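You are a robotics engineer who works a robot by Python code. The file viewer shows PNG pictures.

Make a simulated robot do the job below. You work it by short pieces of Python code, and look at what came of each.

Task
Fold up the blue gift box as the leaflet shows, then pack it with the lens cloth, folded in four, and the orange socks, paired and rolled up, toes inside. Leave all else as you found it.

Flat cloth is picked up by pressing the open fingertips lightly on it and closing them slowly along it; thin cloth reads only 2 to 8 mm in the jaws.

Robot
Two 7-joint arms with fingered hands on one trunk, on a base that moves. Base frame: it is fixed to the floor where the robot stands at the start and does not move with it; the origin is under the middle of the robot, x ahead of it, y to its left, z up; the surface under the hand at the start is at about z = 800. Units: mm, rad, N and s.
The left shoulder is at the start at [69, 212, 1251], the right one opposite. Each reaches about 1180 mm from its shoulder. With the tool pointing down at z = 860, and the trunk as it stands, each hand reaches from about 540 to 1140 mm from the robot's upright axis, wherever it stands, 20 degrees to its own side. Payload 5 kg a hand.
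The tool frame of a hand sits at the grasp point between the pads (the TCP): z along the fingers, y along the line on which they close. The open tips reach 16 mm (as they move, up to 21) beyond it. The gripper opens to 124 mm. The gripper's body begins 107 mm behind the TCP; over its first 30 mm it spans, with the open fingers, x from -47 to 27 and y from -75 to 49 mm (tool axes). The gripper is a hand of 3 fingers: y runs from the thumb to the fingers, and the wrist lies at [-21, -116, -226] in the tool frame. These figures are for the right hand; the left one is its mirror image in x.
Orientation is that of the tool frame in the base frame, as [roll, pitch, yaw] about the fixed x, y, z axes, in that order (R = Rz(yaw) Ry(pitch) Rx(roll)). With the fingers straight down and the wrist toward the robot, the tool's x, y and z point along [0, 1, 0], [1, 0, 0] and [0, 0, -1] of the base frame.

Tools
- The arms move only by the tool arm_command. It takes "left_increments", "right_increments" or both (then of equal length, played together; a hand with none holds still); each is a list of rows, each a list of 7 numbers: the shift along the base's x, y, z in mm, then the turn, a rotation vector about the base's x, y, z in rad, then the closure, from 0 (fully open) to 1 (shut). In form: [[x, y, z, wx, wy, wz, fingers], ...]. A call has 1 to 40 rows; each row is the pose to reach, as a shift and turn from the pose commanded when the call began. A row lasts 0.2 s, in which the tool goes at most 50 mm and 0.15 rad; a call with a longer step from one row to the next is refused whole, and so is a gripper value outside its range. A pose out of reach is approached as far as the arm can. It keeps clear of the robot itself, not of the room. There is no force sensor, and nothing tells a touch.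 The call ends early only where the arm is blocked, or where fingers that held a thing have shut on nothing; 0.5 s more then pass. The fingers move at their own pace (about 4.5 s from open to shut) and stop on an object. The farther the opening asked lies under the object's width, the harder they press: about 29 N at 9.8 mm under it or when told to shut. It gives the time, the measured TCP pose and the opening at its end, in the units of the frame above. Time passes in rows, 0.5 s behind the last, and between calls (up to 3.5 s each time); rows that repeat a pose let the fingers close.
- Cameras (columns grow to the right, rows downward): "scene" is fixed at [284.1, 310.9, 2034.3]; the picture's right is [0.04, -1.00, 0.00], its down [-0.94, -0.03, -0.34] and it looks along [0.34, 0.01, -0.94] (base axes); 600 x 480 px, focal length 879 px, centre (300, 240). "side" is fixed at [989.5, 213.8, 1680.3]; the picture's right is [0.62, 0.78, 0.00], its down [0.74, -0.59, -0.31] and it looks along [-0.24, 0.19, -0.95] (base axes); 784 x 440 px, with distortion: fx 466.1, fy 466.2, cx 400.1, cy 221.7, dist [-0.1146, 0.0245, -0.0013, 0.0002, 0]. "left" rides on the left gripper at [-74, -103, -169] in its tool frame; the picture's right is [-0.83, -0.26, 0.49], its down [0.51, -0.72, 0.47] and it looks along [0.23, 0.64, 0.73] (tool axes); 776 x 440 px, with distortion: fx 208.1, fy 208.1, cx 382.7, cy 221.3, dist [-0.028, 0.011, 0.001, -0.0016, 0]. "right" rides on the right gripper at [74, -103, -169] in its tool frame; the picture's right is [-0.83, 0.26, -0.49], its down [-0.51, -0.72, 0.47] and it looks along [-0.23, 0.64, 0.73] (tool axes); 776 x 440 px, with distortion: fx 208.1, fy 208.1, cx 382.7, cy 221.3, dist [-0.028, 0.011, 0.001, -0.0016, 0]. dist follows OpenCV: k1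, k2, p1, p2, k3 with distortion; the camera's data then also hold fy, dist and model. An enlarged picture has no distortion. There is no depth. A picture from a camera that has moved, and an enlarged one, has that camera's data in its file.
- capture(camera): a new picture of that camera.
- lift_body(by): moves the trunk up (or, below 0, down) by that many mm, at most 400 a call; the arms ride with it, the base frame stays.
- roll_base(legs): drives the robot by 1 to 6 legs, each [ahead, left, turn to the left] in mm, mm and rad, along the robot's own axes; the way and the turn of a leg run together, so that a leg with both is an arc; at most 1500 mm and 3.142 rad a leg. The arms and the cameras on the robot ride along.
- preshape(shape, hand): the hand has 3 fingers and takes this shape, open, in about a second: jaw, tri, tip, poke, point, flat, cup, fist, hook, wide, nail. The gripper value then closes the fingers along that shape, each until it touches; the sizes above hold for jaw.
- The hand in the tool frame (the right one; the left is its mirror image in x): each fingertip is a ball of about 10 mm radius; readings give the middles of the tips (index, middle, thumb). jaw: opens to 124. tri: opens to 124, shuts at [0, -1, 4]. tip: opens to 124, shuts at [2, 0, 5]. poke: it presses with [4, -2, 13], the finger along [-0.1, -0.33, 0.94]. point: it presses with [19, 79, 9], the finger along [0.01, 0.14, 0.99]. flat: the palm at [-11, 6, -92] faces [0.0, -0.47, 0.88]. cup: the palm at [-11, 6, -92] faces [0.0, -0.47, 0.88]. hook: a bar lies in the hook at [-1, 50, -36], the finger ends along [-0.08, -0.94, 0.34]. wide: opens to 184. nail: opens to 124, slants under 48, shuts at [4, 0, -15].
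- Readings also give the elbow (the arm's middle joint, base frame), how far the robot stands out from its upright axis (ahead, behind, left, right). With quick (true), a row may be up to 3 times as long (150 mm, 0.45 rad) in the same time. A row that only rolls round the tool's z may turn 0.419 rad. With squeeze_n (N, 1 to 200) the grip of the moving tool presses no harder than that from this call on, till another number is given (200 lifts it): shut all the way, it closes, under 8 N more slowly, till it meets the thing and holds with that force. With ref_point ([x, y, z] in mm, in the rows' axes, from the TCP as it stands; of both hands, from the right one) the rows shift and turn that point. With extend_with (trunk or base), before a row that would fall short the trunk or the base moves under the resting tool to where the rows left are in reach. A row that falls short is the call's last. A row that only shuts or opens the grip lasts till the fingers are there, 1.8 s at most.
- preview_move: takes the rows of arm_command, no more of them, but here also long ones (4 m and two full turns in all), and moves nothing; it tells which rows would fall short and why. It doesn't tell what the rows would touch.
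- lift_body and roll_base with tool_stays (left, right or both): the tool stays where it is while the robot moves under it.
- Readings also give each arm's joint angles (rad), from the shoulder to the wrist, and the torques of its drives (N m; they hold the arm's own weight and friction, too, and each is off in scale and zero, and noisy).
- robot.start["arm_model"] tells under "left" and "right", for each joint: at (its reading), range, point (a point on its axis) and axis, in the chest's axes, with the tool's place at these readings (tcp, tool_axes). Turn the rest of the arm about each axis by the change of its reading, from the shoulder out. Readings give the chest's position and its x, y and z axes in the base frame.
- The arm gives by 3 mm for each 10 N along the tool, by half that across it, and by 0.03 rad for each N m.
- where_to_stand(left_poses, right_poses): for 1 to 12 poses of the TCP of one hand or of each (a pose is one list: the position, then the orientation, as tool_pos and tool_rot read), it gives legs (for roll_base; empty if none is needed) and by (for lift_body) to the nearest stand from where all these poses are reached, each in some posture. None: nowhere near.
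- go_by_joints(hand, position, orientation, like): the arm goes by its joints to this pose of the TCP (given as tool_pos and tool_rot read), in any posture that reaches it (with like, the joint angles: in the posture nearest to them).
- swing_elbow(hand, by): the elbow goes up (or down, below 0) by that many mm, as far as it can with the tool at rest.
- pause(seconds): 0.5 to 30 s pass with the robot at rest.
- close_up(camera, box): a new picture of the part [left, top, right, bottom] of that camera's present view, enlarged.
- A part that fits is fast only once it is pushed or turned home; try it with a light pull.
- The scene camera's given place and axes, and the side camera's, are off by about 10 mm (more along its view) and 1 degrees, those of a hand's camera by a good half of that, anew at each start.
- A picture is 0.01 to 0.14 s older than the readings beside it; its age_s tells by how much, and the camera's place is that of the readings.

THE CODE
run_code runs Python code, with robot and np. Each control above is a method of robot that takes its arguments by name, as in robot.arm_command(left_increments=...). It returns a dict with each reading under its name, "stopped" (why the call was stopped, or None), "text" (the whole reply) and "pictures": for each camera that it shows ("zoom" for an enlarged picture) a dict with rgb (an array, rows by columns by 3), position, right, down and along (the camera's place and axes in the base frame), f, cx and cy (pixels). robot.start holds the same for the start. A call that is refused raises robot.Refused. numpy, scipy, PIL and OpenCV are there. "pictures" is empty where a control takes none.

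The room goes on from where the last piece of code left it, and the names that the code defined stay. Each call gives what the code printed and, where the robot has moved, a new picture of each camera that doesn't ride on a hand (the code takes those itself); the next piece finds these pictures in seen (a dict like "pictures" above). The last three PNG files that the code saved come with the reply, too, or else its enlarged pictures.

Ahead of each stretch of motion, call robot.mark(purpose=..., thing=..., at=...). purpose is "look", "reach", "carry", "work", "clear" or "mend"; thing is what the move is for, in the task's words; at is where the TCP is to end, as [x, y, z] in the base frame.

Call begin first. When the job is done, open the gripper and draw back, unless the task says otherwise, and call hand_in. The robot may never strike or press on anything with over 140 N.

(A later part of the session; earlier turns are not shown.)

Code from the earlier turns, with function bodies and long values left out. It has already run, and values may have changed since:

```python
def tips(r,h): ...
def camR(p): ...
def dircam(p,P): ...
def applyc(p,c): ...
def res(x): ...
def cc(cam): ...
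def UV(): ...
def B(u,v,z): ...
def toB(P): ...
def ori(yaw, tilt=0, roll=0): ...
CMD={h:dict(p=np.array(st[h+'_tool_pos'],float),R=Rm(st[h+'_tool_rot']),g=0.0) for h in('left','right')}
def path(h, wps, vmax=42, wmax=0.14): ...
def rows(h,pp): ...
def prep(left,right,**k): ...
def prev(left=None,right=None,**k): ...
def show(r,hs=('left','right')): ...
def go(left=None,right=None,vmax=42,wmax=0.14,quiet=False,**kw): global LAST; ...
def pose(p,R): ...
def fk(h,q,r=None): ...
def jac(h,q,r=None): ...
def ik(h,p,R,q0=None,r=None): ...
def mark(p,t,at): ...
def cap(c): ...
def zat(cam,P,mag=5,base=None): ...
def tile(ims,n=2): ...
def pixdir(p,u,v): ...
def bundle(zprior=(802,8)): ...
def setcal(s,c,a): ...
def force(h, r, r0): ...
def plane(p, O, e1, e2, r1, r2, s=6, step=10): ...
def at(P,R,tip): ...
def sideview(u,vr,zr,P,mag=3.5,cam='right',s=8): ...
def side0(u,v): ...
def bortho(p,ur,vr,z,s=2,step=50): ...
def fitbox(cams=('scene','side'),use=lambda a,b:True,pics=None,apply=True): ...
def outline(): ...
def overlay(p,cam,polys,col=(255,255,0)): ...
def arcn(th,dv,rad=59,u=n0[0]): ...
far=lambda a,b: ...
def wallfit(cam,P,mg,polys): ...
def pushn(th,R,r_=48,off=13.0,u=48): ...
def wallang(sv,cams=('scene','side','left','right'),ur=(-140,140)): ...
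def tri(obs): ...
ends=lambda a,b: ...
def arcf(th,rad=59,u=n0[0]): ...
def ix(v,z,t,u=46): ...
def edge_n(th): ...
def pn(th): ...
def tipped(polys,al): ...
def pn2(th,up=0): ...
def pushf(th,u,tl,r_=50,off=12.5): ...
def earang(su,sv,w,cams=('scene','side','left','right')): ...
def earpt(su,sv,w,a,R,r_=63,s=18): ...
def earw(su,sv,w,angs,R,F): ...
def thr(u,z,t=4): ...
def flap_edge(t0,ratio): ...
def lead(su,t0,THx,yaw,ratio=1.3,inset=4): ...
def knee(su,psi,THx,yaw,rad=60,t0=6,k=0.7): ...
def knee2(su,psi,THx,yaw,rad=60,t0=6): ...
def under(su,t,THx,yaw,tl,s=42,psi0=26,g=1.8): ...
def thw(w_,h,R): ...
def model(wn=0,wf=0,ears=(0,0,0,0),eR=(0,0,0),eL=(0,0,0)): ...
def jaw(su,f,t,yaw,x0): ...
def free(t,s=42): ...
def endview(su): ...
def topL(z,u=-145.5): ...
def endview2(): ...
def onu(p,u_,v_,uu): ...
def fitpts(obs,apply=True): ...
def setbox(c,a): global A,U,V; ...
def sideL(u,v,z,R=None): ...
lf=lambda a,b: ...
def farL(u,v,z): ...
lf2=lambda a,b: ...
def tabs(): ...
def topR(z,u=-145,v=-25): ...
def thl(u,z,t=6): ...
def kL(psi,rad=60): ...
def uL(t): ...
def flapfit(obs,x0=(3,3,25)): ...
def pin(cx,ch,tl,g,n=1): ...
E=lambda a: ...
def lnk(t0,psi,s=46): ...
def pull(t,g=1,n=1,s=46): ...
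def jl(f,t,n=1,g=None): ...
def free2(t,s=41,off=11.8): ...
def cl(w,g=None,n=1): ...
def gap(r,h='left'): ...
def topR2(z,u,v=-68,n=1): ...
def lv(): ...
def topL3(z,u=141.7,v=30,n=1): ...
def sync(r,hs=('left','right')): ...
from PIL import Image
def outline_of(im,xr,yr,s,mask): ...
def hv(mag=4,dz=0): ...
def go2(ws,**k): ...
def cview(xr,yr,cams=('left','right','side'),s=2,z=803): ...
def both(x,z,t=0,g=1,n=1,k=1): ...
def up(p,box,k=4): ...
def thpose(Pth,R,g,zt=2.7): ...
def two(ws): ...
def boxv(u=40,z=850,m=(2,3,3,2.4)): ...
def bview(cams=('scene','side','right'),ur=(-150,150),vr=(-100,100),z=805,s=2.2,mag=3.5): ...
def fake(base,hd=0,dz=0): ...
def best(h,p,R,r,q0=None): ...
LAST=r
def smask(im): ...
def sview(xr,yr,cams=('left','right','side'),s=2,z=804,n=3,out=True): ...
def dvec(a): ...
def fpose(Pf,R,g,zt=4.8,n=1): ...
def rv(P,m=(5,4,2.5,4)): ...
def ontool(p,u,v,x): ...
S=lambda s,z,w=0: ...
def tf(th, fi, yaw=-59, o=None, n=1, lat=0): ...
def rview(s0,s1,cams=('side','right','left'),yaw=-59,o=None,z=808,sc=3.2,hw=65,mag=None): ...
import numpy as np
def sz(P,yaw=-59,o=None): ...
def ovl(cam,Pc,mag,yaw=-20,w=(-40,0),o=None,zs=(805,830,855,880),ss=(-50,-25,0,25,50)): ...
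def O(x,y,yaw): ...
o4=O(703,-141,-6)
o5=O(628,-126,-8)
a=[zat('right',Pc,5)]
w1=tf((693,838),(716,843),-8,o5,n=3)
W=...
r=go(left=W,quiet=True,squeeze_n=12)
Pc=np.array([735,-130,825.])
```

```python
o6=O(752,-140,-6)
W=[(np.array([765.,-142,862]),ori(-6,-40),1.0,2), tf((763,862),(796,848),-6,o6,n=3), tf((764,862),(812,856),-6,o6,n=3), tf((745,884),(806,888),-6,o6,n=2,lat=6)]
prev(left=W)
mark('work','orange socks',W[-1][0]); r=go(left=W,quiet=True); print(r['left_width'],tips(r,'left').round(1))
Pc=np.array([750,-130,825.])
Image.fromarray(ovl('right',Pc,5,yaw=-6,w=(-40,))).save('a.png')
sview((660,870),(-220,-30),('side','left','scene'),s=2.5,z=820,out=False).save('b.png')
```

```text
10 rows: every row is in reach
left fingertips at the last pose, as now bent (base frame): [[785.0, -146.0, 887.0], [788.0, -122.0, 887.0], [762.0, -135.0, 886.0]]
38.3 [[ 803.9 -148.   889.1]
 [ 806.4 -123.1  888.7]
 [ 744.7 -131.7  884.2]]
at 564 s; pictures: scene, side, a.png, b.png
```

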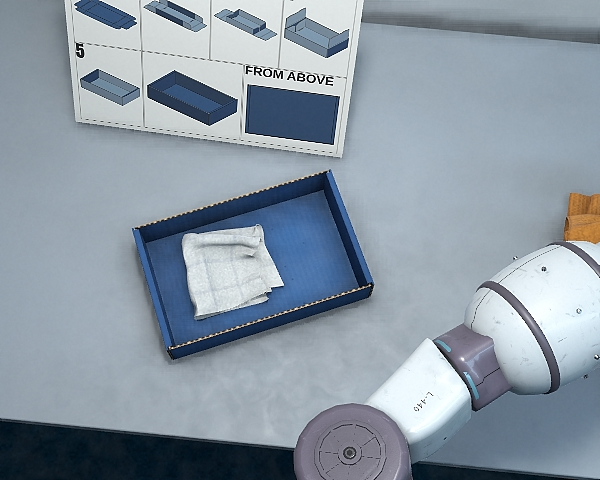

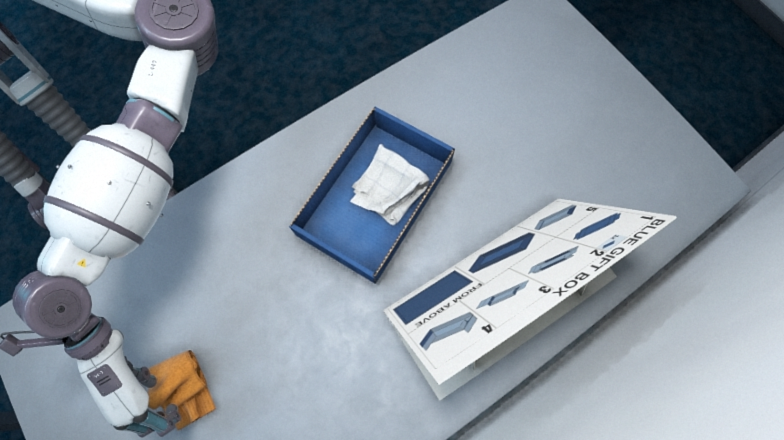

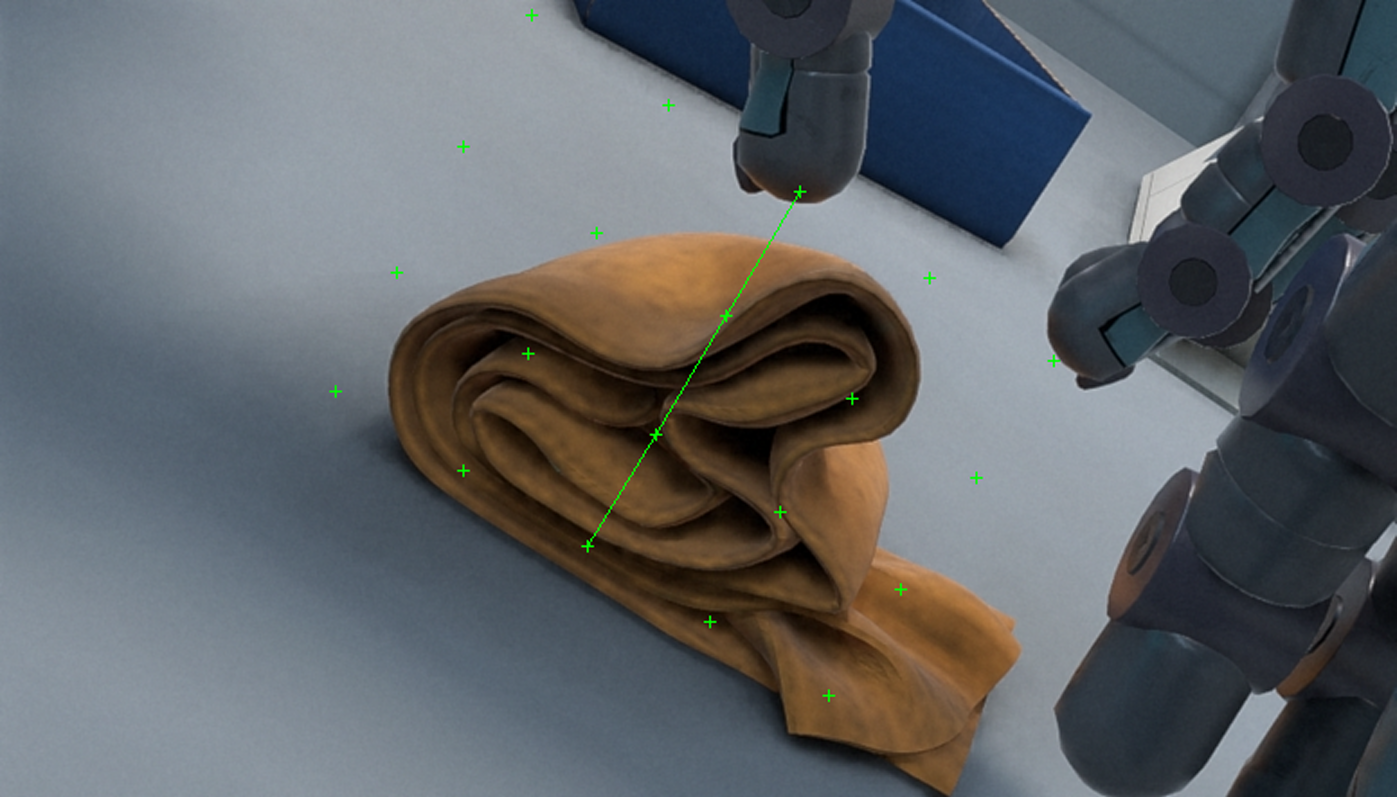

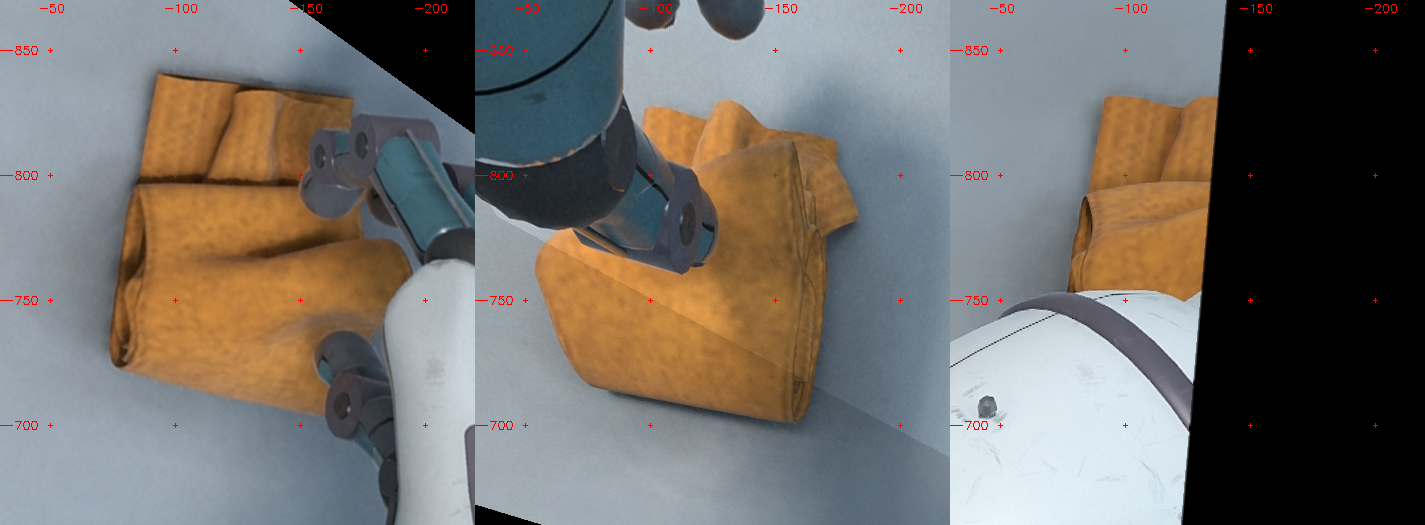

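```python
o7=O(750,-125,-7)
W=[tf((699,872),(774,885),-7,o7,n=3),tf((688,836),(788,866),-7,o7,n=5),tf((688,813),(803,843),-7,o7,n=3)]
mark('reach','orange socks',W[-1][0]); r=go(left=W,quiet=True); print(tips(r,'left').round(1))
Pc=np.array([755,-128,825.])
a=[zat('right',Pc,5)]
W=[tf((726,812.5),(783,836),-7,o7,n=11)]
mark('work','orange socks',W[-1][0]); r=go(left=W,quiet=True); print(r['left_width'],tips(r,'left').round(1))
tile(a+[zat('right',Pc,5),zat('side',Pc,5),zat('scene',Pc,5)]).save('a.png')
```

```text
[[ 799.  -139.3  842.8]
 [ 801.3 -114.7  841.9]
 [ 692.9 -118.   813.7]]
39.4 [[ 777.8 -135.3  835.3]
 [ 784.5 -113.4  836.9]
 [ 732.3 -122.3  816.1]]
at 570 s; pictures: scene, side, a.png
```

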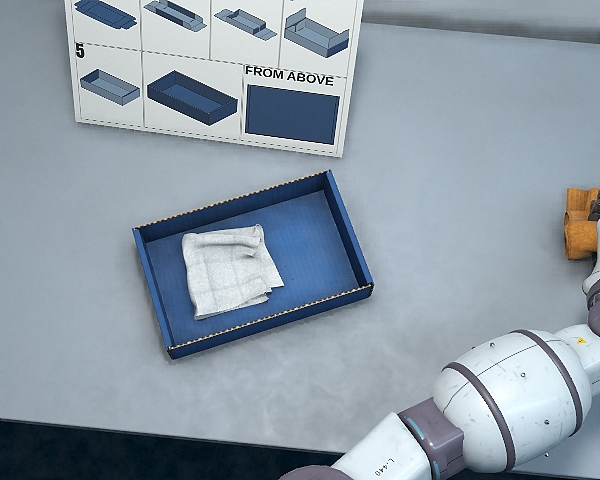

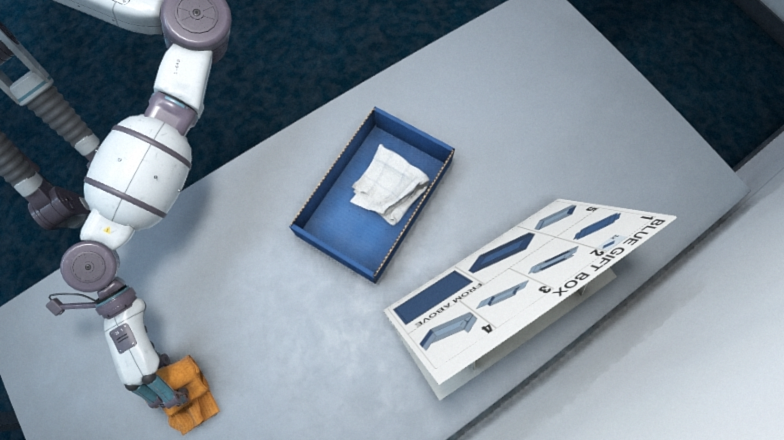

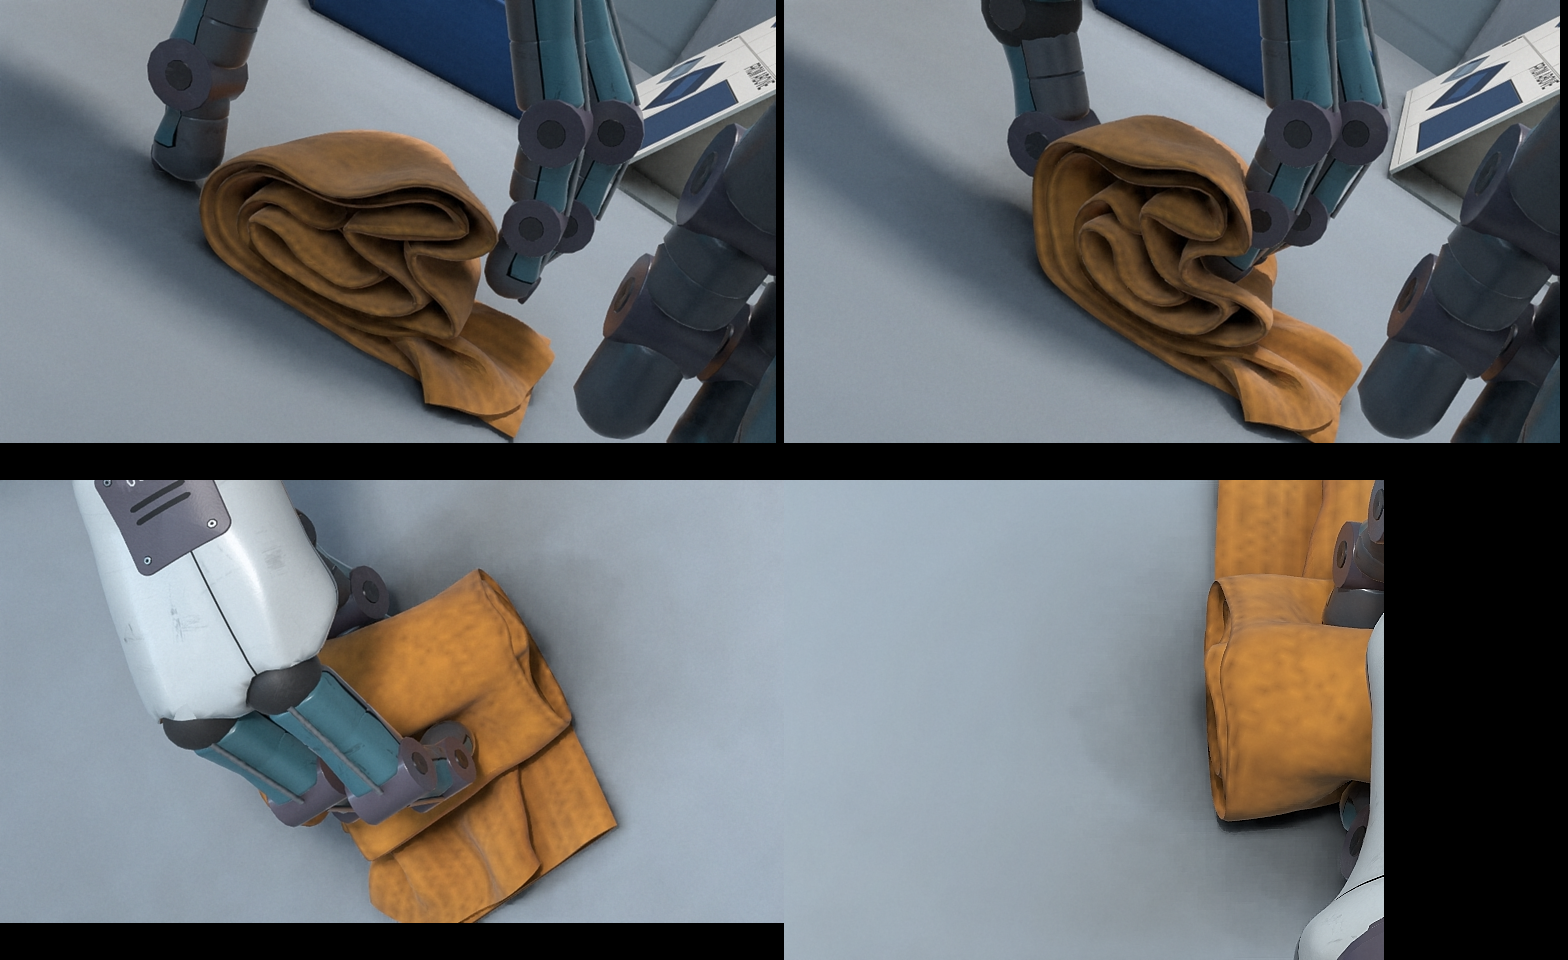

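```python
print(CMD['left']['p'],CMD['left']['g'])
g=0.72
W=[(np.array([766.,-126.5,842]),ori(-7,-2),g),(np.array([786.,-129,850]),ori(-7,-32),g)]
prev(left=W)
mark('work','orange socks',W[-1][0]); r=go(left=W,quiet=True); print(r['left_width'],tips(r,'left').round(1))
Pc=np.array([775,-130,830.])
Image.fromarray(ovl('right',Pc,5,yaw=-6,w=(-40,))).save('a.png')
tile([zat('side',Pc,5),zat('left',Pc,2.5)]).save('b.png')
```

```text
[ 752.847 -125.35   827.902] 0.6640784029446657
8 rows: every row is in reach
left fingertips at the last pose, as now bent (base frame): [[805.0, -139.0, 833.0], [811.0, -117.0, 831.0], [764.0, -126.0, 862.0]]
28.7 [[ 802.9 -139.5  833.1]
 [ 806.9 -117.3  833.3]
 [ 763.8 -126.5  860.2]]
at 572 s; pictures: scene, side, a.png, b.png
```

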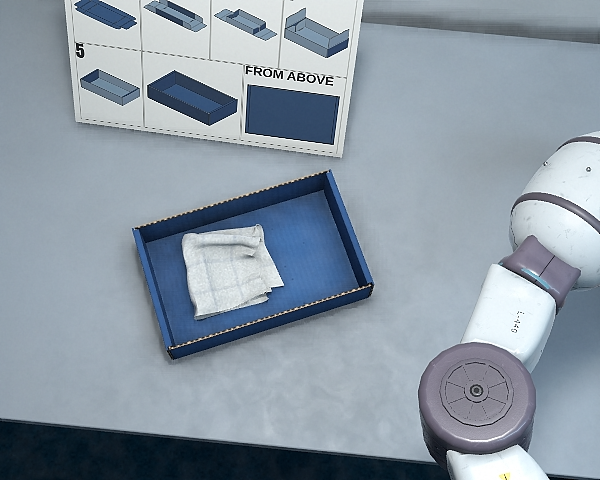

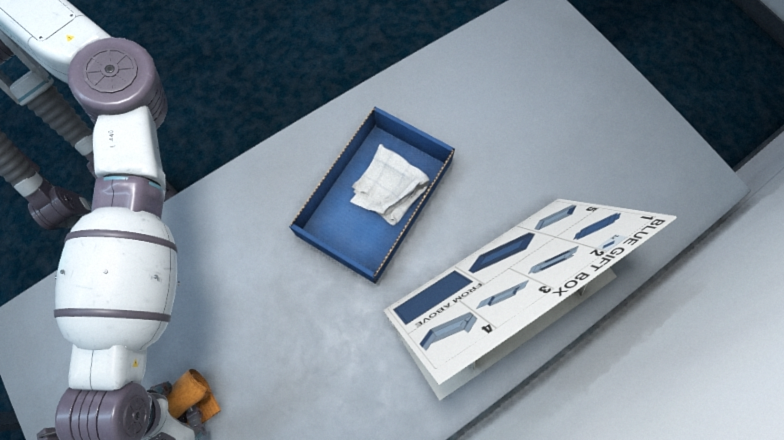

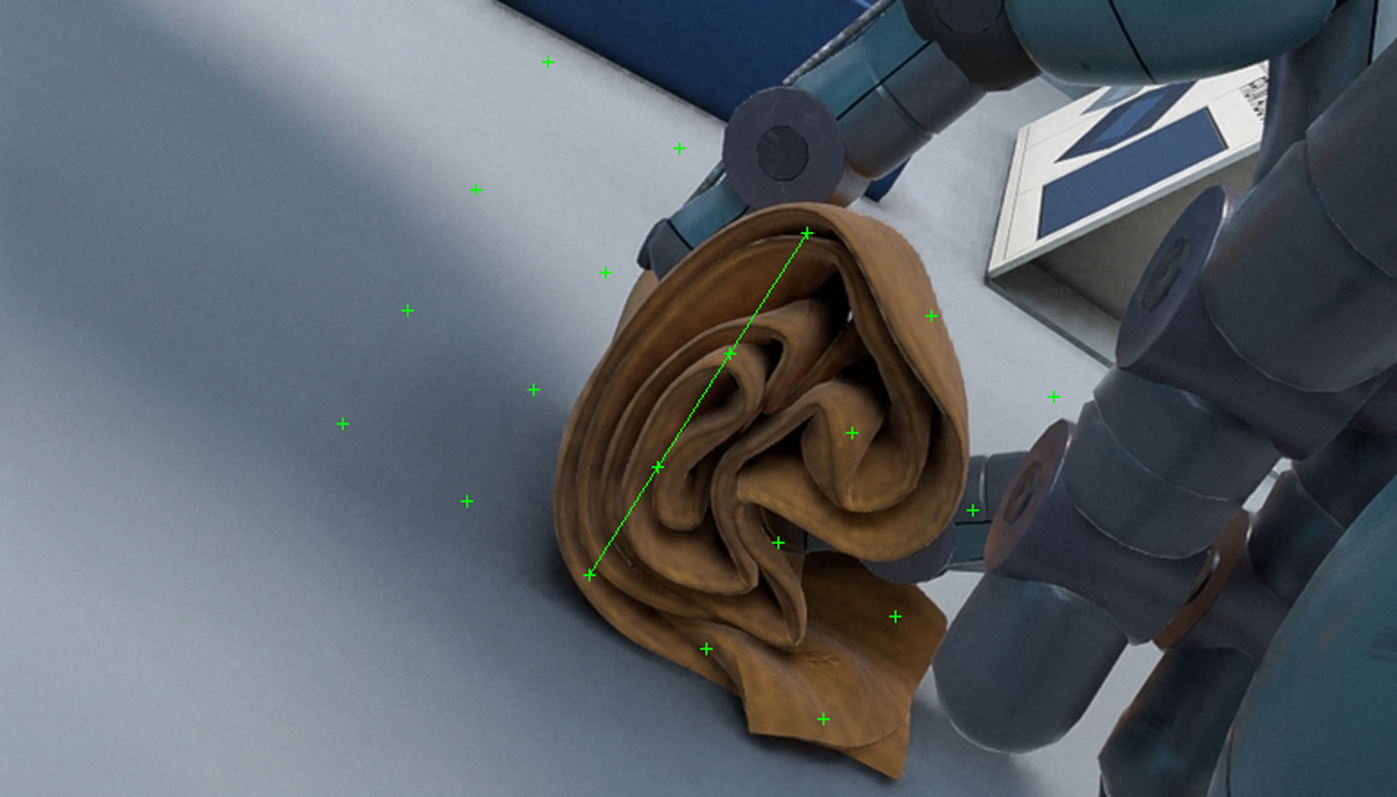

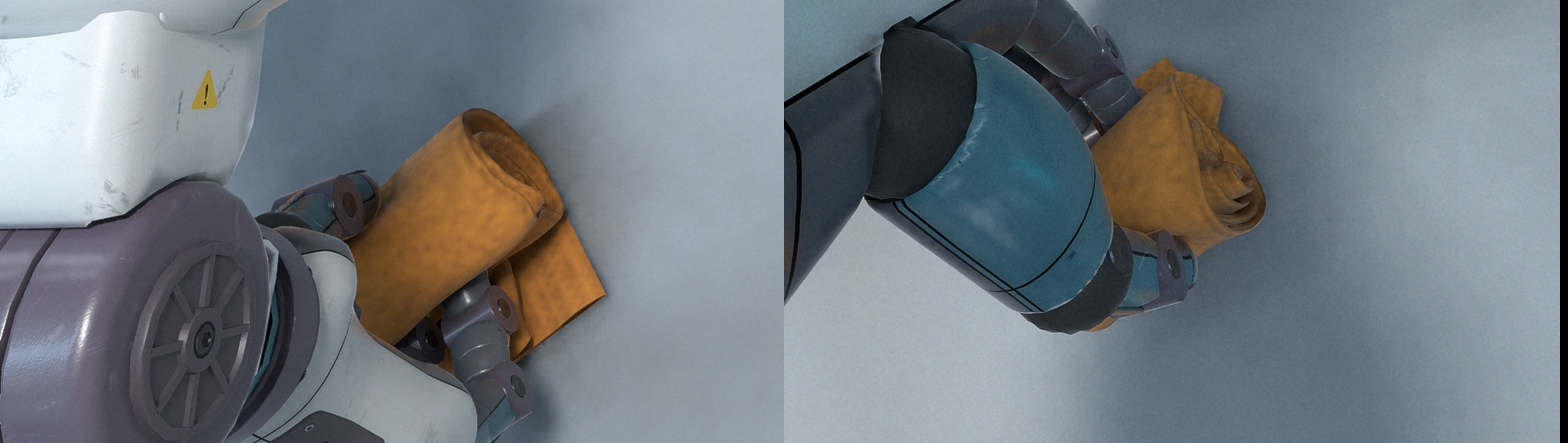

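```python
o8=O(786,-129,-7)
W=[(np.array([806.,-131.5,847]),ori(-7,-43),g,2), tf((803,862),(846,826),-7,o8,n=2), tf((818,858),(872,826),-7,o8,n=2), tf((828,854),(895,828),-7,o8,n=2), tf((822,880),(897,862),-7,o8,n=1), tf((800,882),(888,880),-7,o8,n=3)]
for w in W: print(np.round(w[0]),round(w[2],2),round(np.degrees(np.arcsin(w[1][2,1]))), np.round(best('left',w[0],w[1],LAST)[1:3],2))
prev(left=W)
```

```text
[ 806. -132.  847.] 0.72 -43 [0.01 0.49]
[ 827. -134.  847.] 0.71 -38 [0.01 0.5 ]
[ 846. -136.  845.] 0.66 -29 [0.   0.61]
[ 862. -138.  845.] 0.58 -20 [0.   0.69]
[ 860. -138.  875.] 0.54 -12 [0.   0.79]
[ 844. -136.  885.] 0.45 0 [0.   0.91]
12 rows: every row is in reach
left fingertips at the last pose, as now bent (base frame): [[867.0, -147.0, 880.0], [871.0, -124.0, 881.0], [820.0, -133.0, 881.0]]
at 572 s; pictures: scene, side
```

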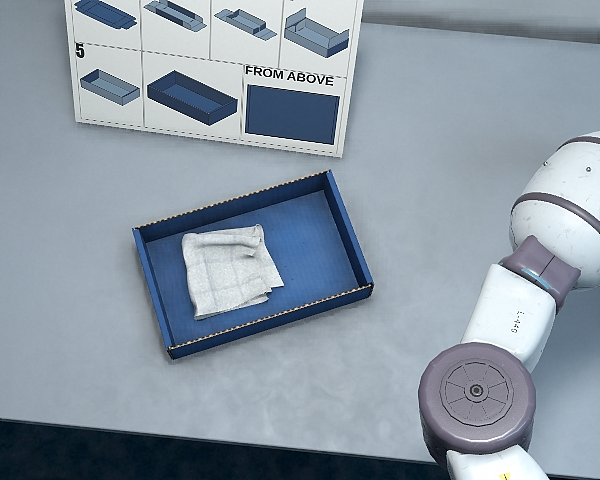

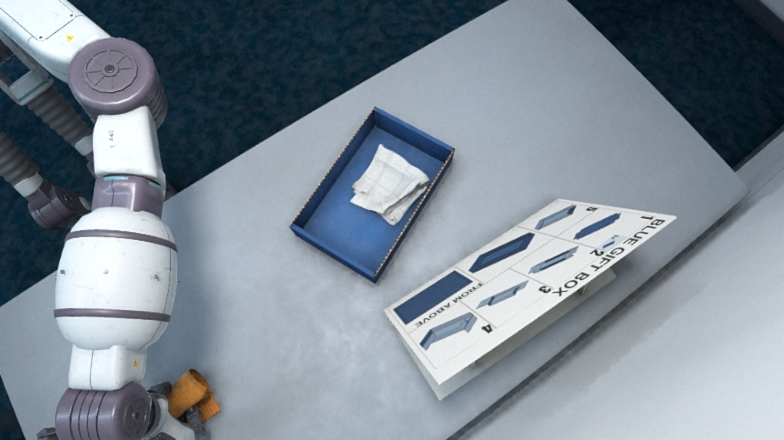

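```python
mark('work','orange socks',W[-1][0]); r=go(left=W,quiet=True); print(r['left_width'],tips(r,'left').round(1))
Pc=np.array([815,-132,825.])
Image.fromarray(ovl('right',Pc,4,yaw=-6,w=(-40,))).save('a.png')
sview((740,920),(-220,-30),('side','left','scene'),s=2.7,z=820,out=False).save('b.png')
```

```text
66.1 [[ 886.3 -149.3  879.2]
 [ 889.4 -126.7  879.7]
 [ 798.7 -130.2  881.1]]
at 576 s; pictures: scene, side, a.png, b.png
```

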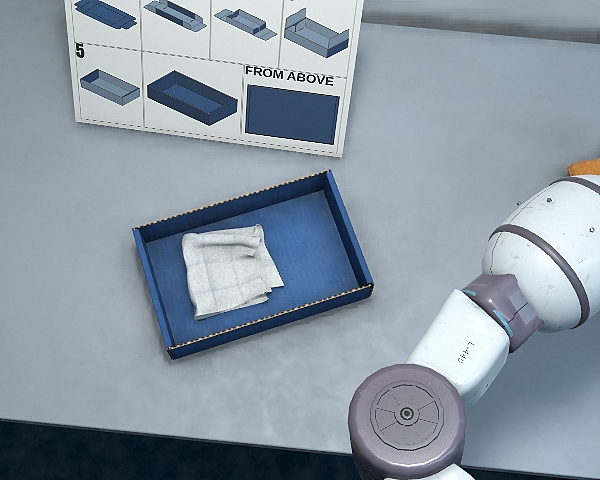

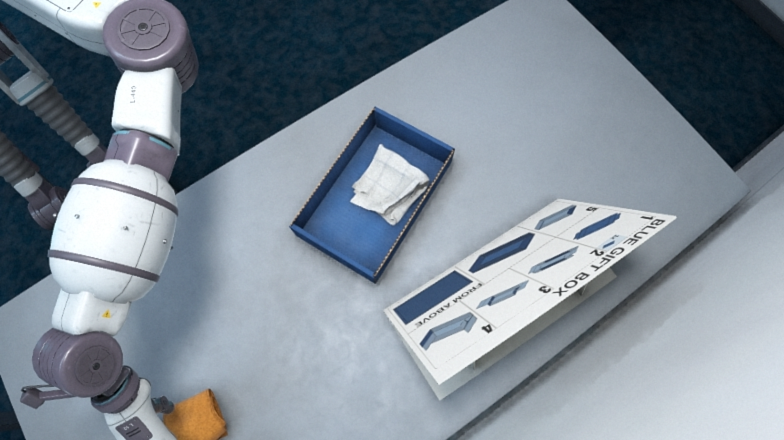

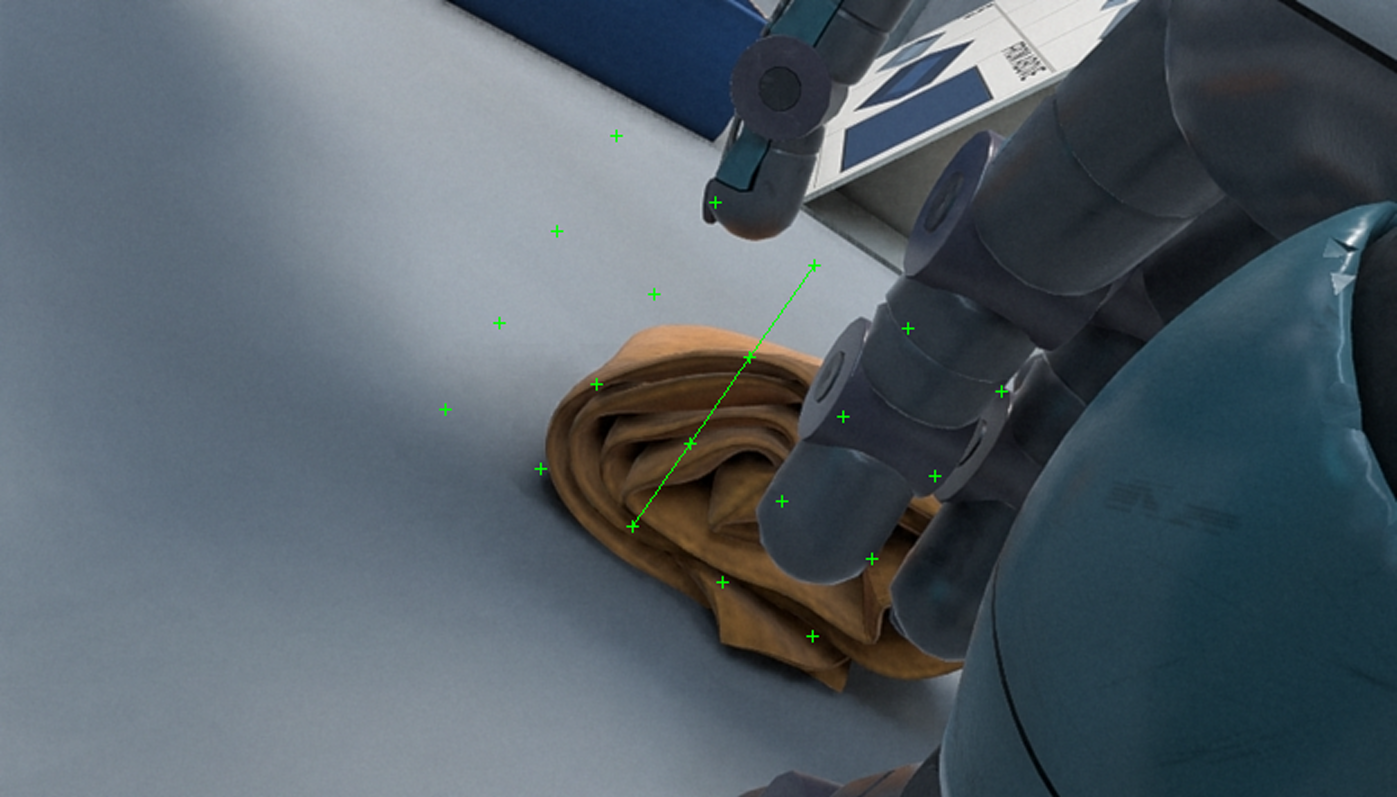

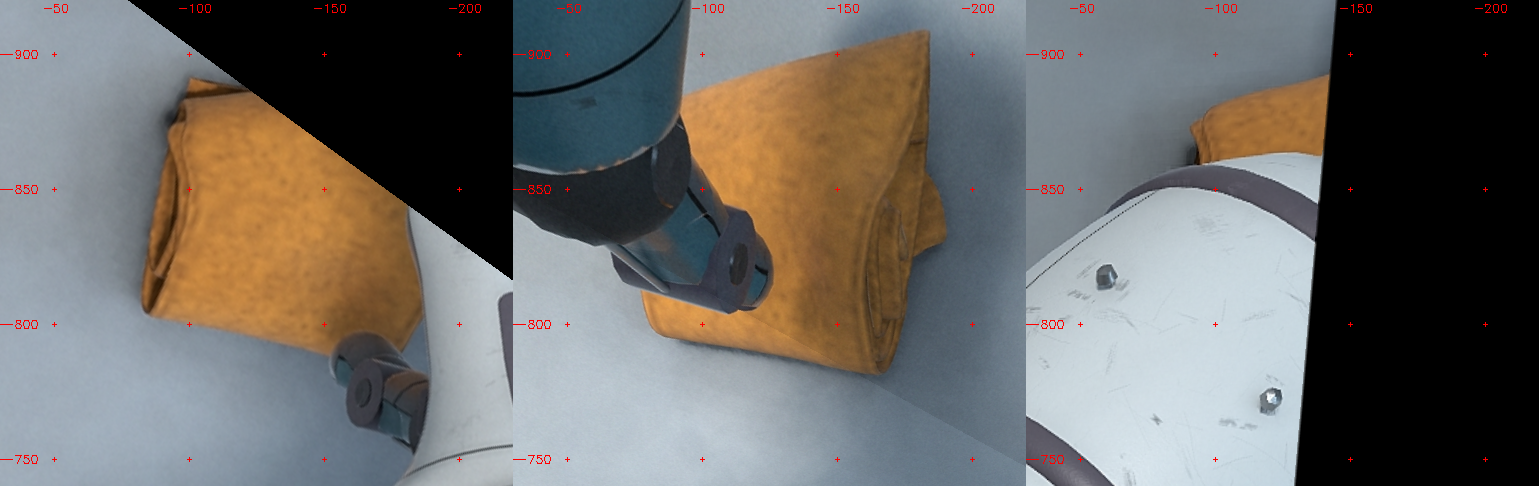

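```python
o9=O(835,-134,-8)
W=[tf((770,862),(884,872),-8,o9,n=4),tf((768,813),(884,835),-8,o9,n=4)]
mark('reach','orange socks',W[-1][0]); r=go(left=W,quiet=True); print(tips(r,'left').round(1))
Pc=np.array([830,-134,825.])
a=[zat('right',Pc,4),zat('left',Pc,2.5)]
W=[tf((785,812.5),(843,835),-8,o9,n=11)]
mark('work','orange socks',W[-1][0]); r=go(left=W,quiet=True); print(r['left_width'],tips(r,'left').round(1))
Pc=np.array([815,-132,825.])
tile(a+[zat('right',Pc,4),zat('left',Pc,2.5),zat('side',Pc,5),zat('scene',Pc,5)]).save('a.png')
```

```text
[[ 881.4 -149.2  836.2]
 [ 885.  -125.1  835.4]
 [ 767.4 -124.3  813. ]]
37.7 [[ 835.8 -142.8  835.2]
 [ 843.8 -120.   836.3]
 [ 796.5 -129.2  819.3]]
at 581 s; pictures: scene, side, a.png
```

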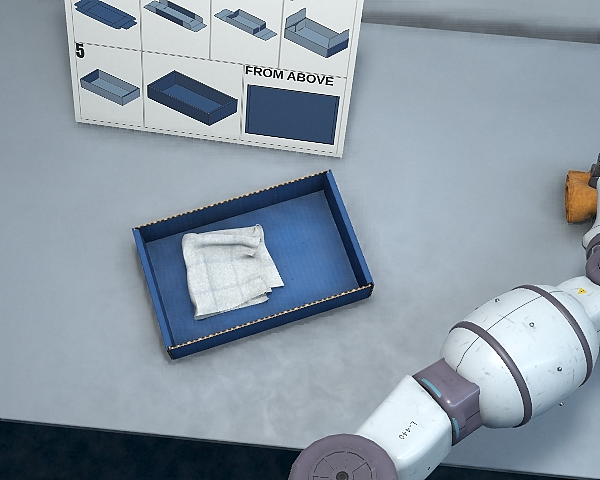

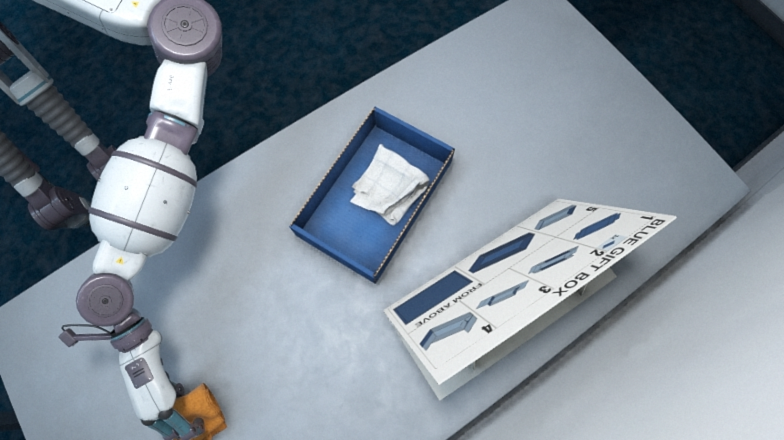

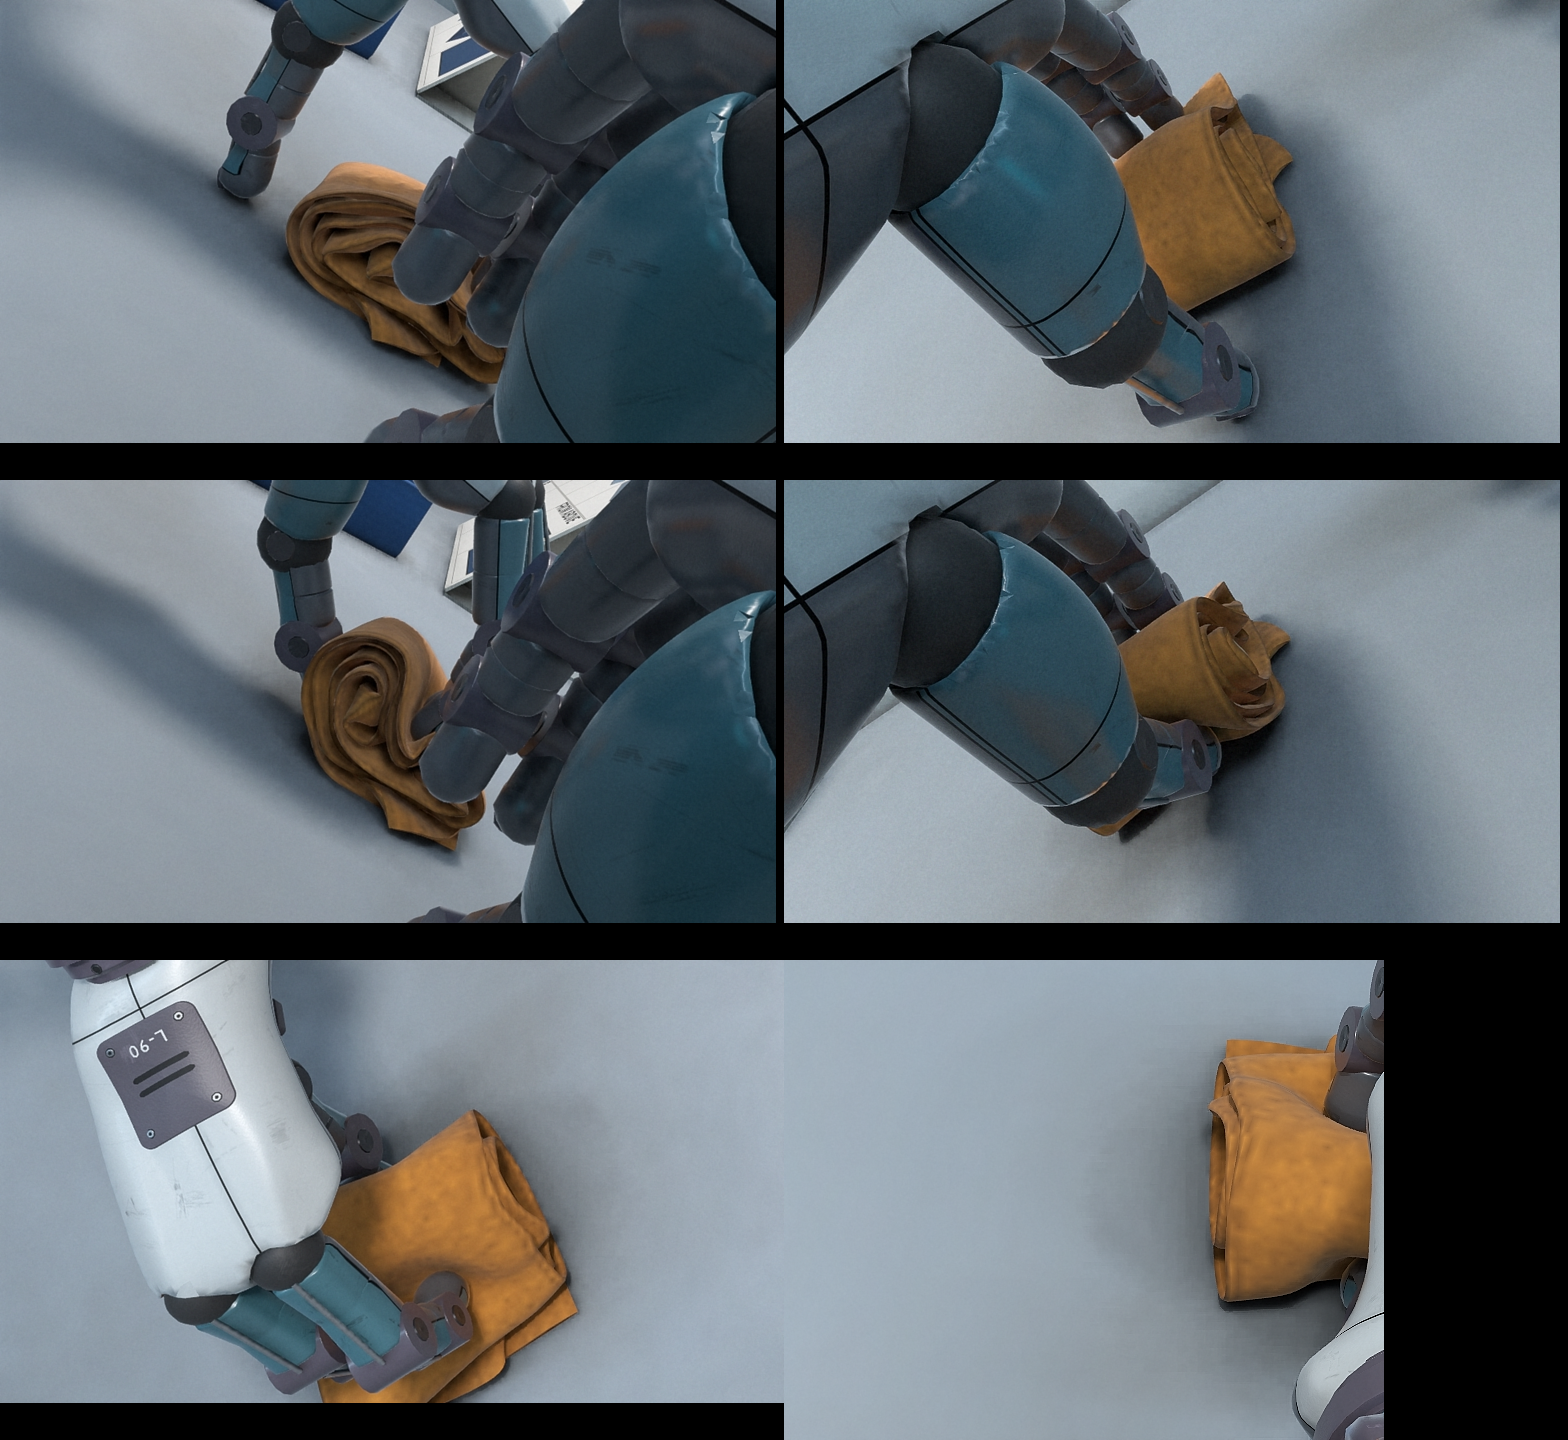

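```python
print(CMD['left']['p'],CMD['left']['g'])
g=0.72
W=[(np.array([795.,-128.5,840]),ori(-8,-5),g),(np.array([772.,-125,851]),ori(-8,-44),g)]
prev(left=W)
mark('work','orange socks',W[-1][0]); r=go(left=W,quiet=True); print(r['left_width'],tips(r,'left').round(1))
Pc=np.array([775,-128,830.])
Image.fromarray(ovl('right',Pc,5,yaw=-6,w=(-42,))).save('a.png')
tile([zat('side',Pc,5),zat('left',Pc,2.5)]).save('b.png')
```

```text
[ 812.666 -130.861  827.436] 0.6595860211885006
9 rows: every row is in reach
left fingertips at the last pose, as now bent (base frame): [[787.0, -136.0, 830.0], [792.0, -112.0, 828.0], [753.0, -122.0, 867.0]]
34.5 [[ 787.4 -134.9  829.2]
 [ 790.7 -112.   829.5]
 [ 750.4 -120.8  868. ]]
at 584 s; pictures: scene, side, a.png, b.png
```

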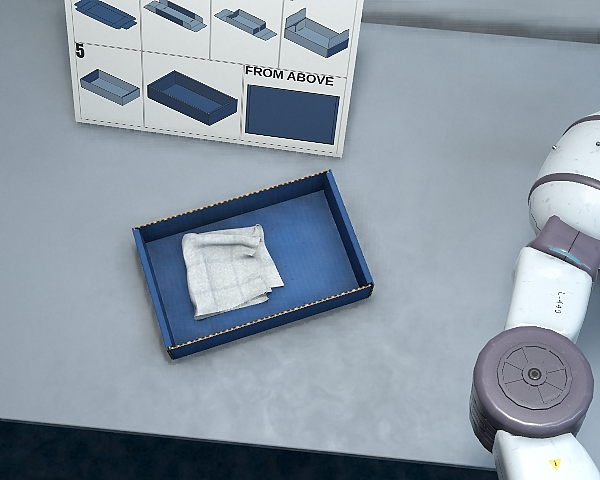

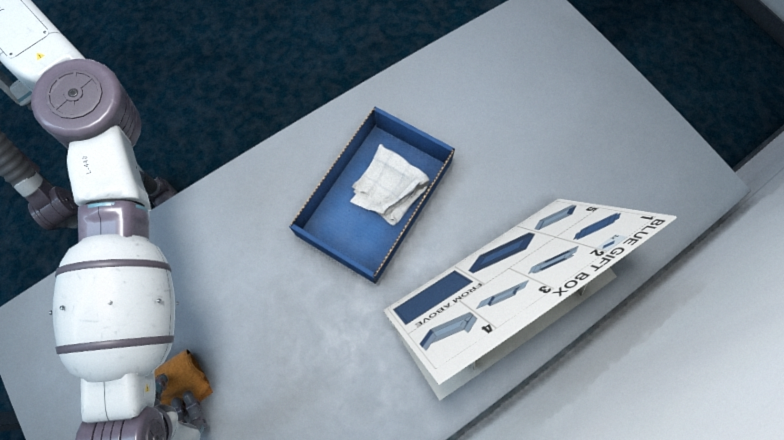

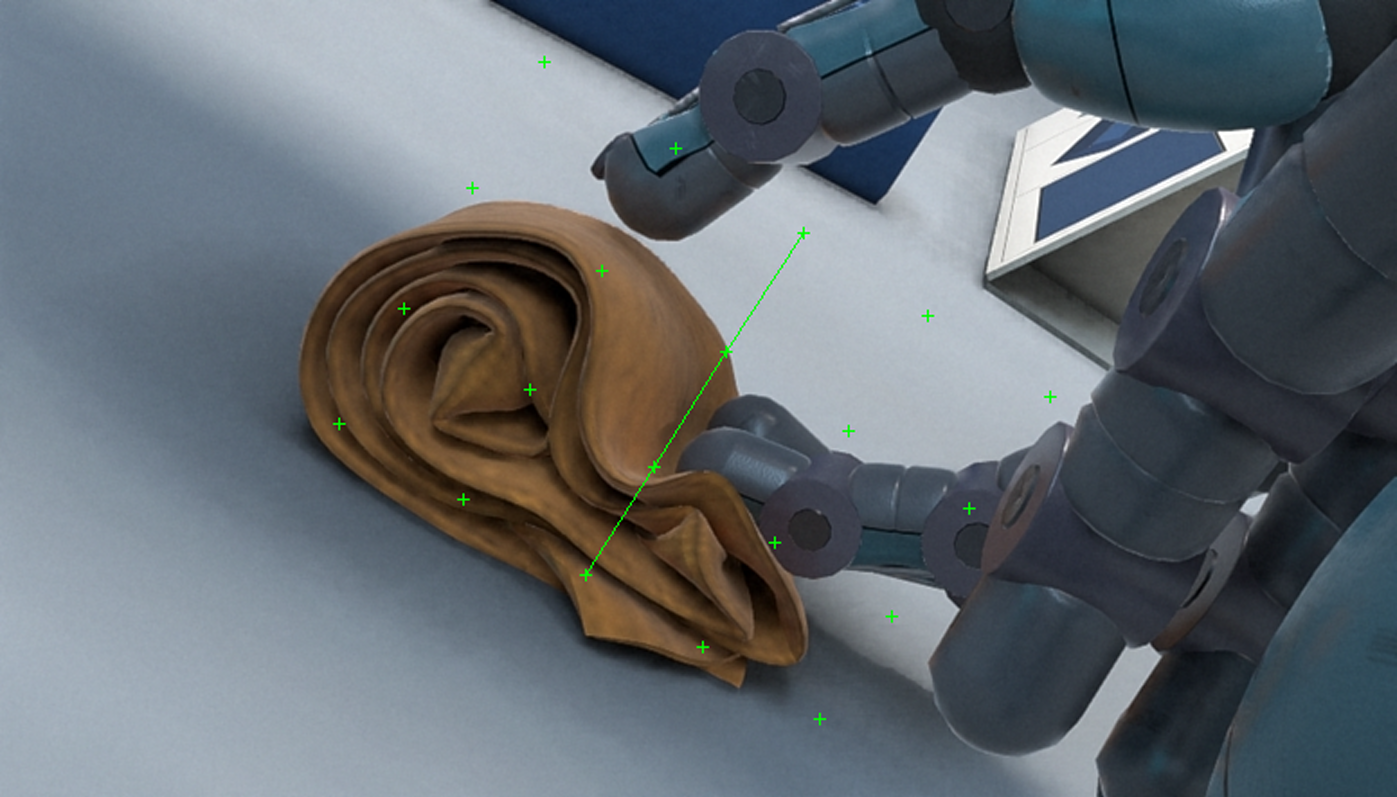

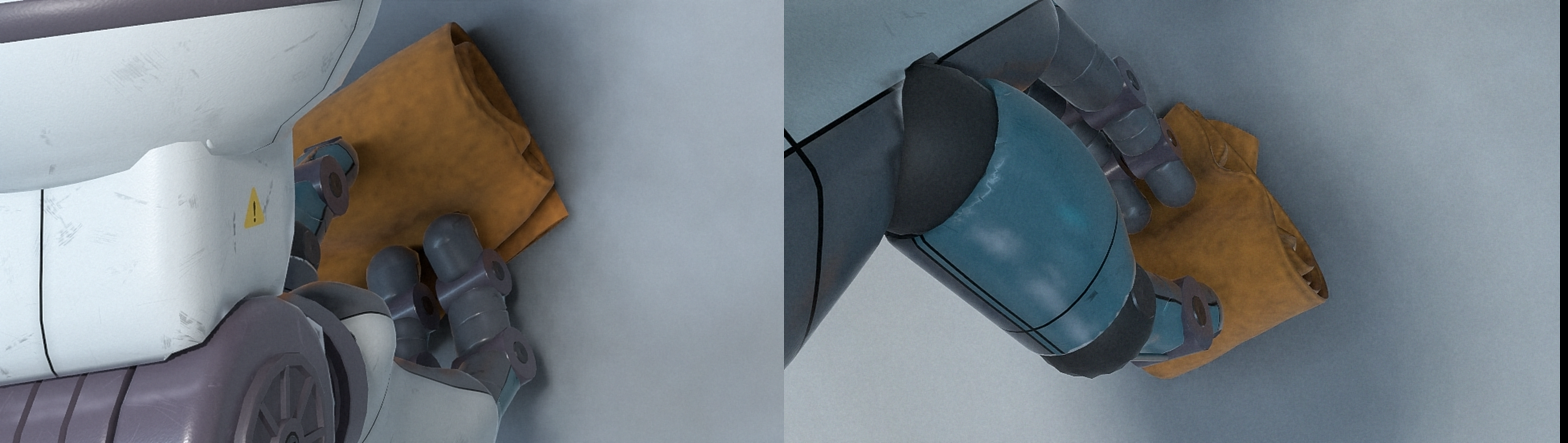

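```python
o10=O(760,-122,-8)
W=[tf((735,874),(792,846),-8,o10,n=2),tf((697,858),(788,842),-8,o10,n=4),tf((696,816),(785,838),-8,o10,n=3)]
mark('mend','orange socks',W[-1][0]); r=go(left=W,quiet=True); print(tips(r,'left').round(1))
Pc=np.array([755,-124,828.])
a=[zat('right',Pc,5)]
W=[tf((728,817),(769,835),-8,o10,n=11)]
r=go(left=W,quiet=True,squeeze_n=20); print(r['left_width'],tips(r,'left').round(1),CMD['left']['g'])
tile(a+[zat('right',Pc,5),zat('left',Pc,2.5),zat('side',Pc,5)]).save('a.png')
```

```text
[[ 784.2 -132.7  838.4]
 [ 788.5 -108.9  838.2]
 [ 696.5 -112.4  816.2]]
24.1 [[ 765.2 -130.6  833.9]
 [ 770.3 -108.9  835.9]
 [ 733.6 -118.3  819.8]] 0.8001836584316434
at 589 s; pictures: scene, side, a.png
```

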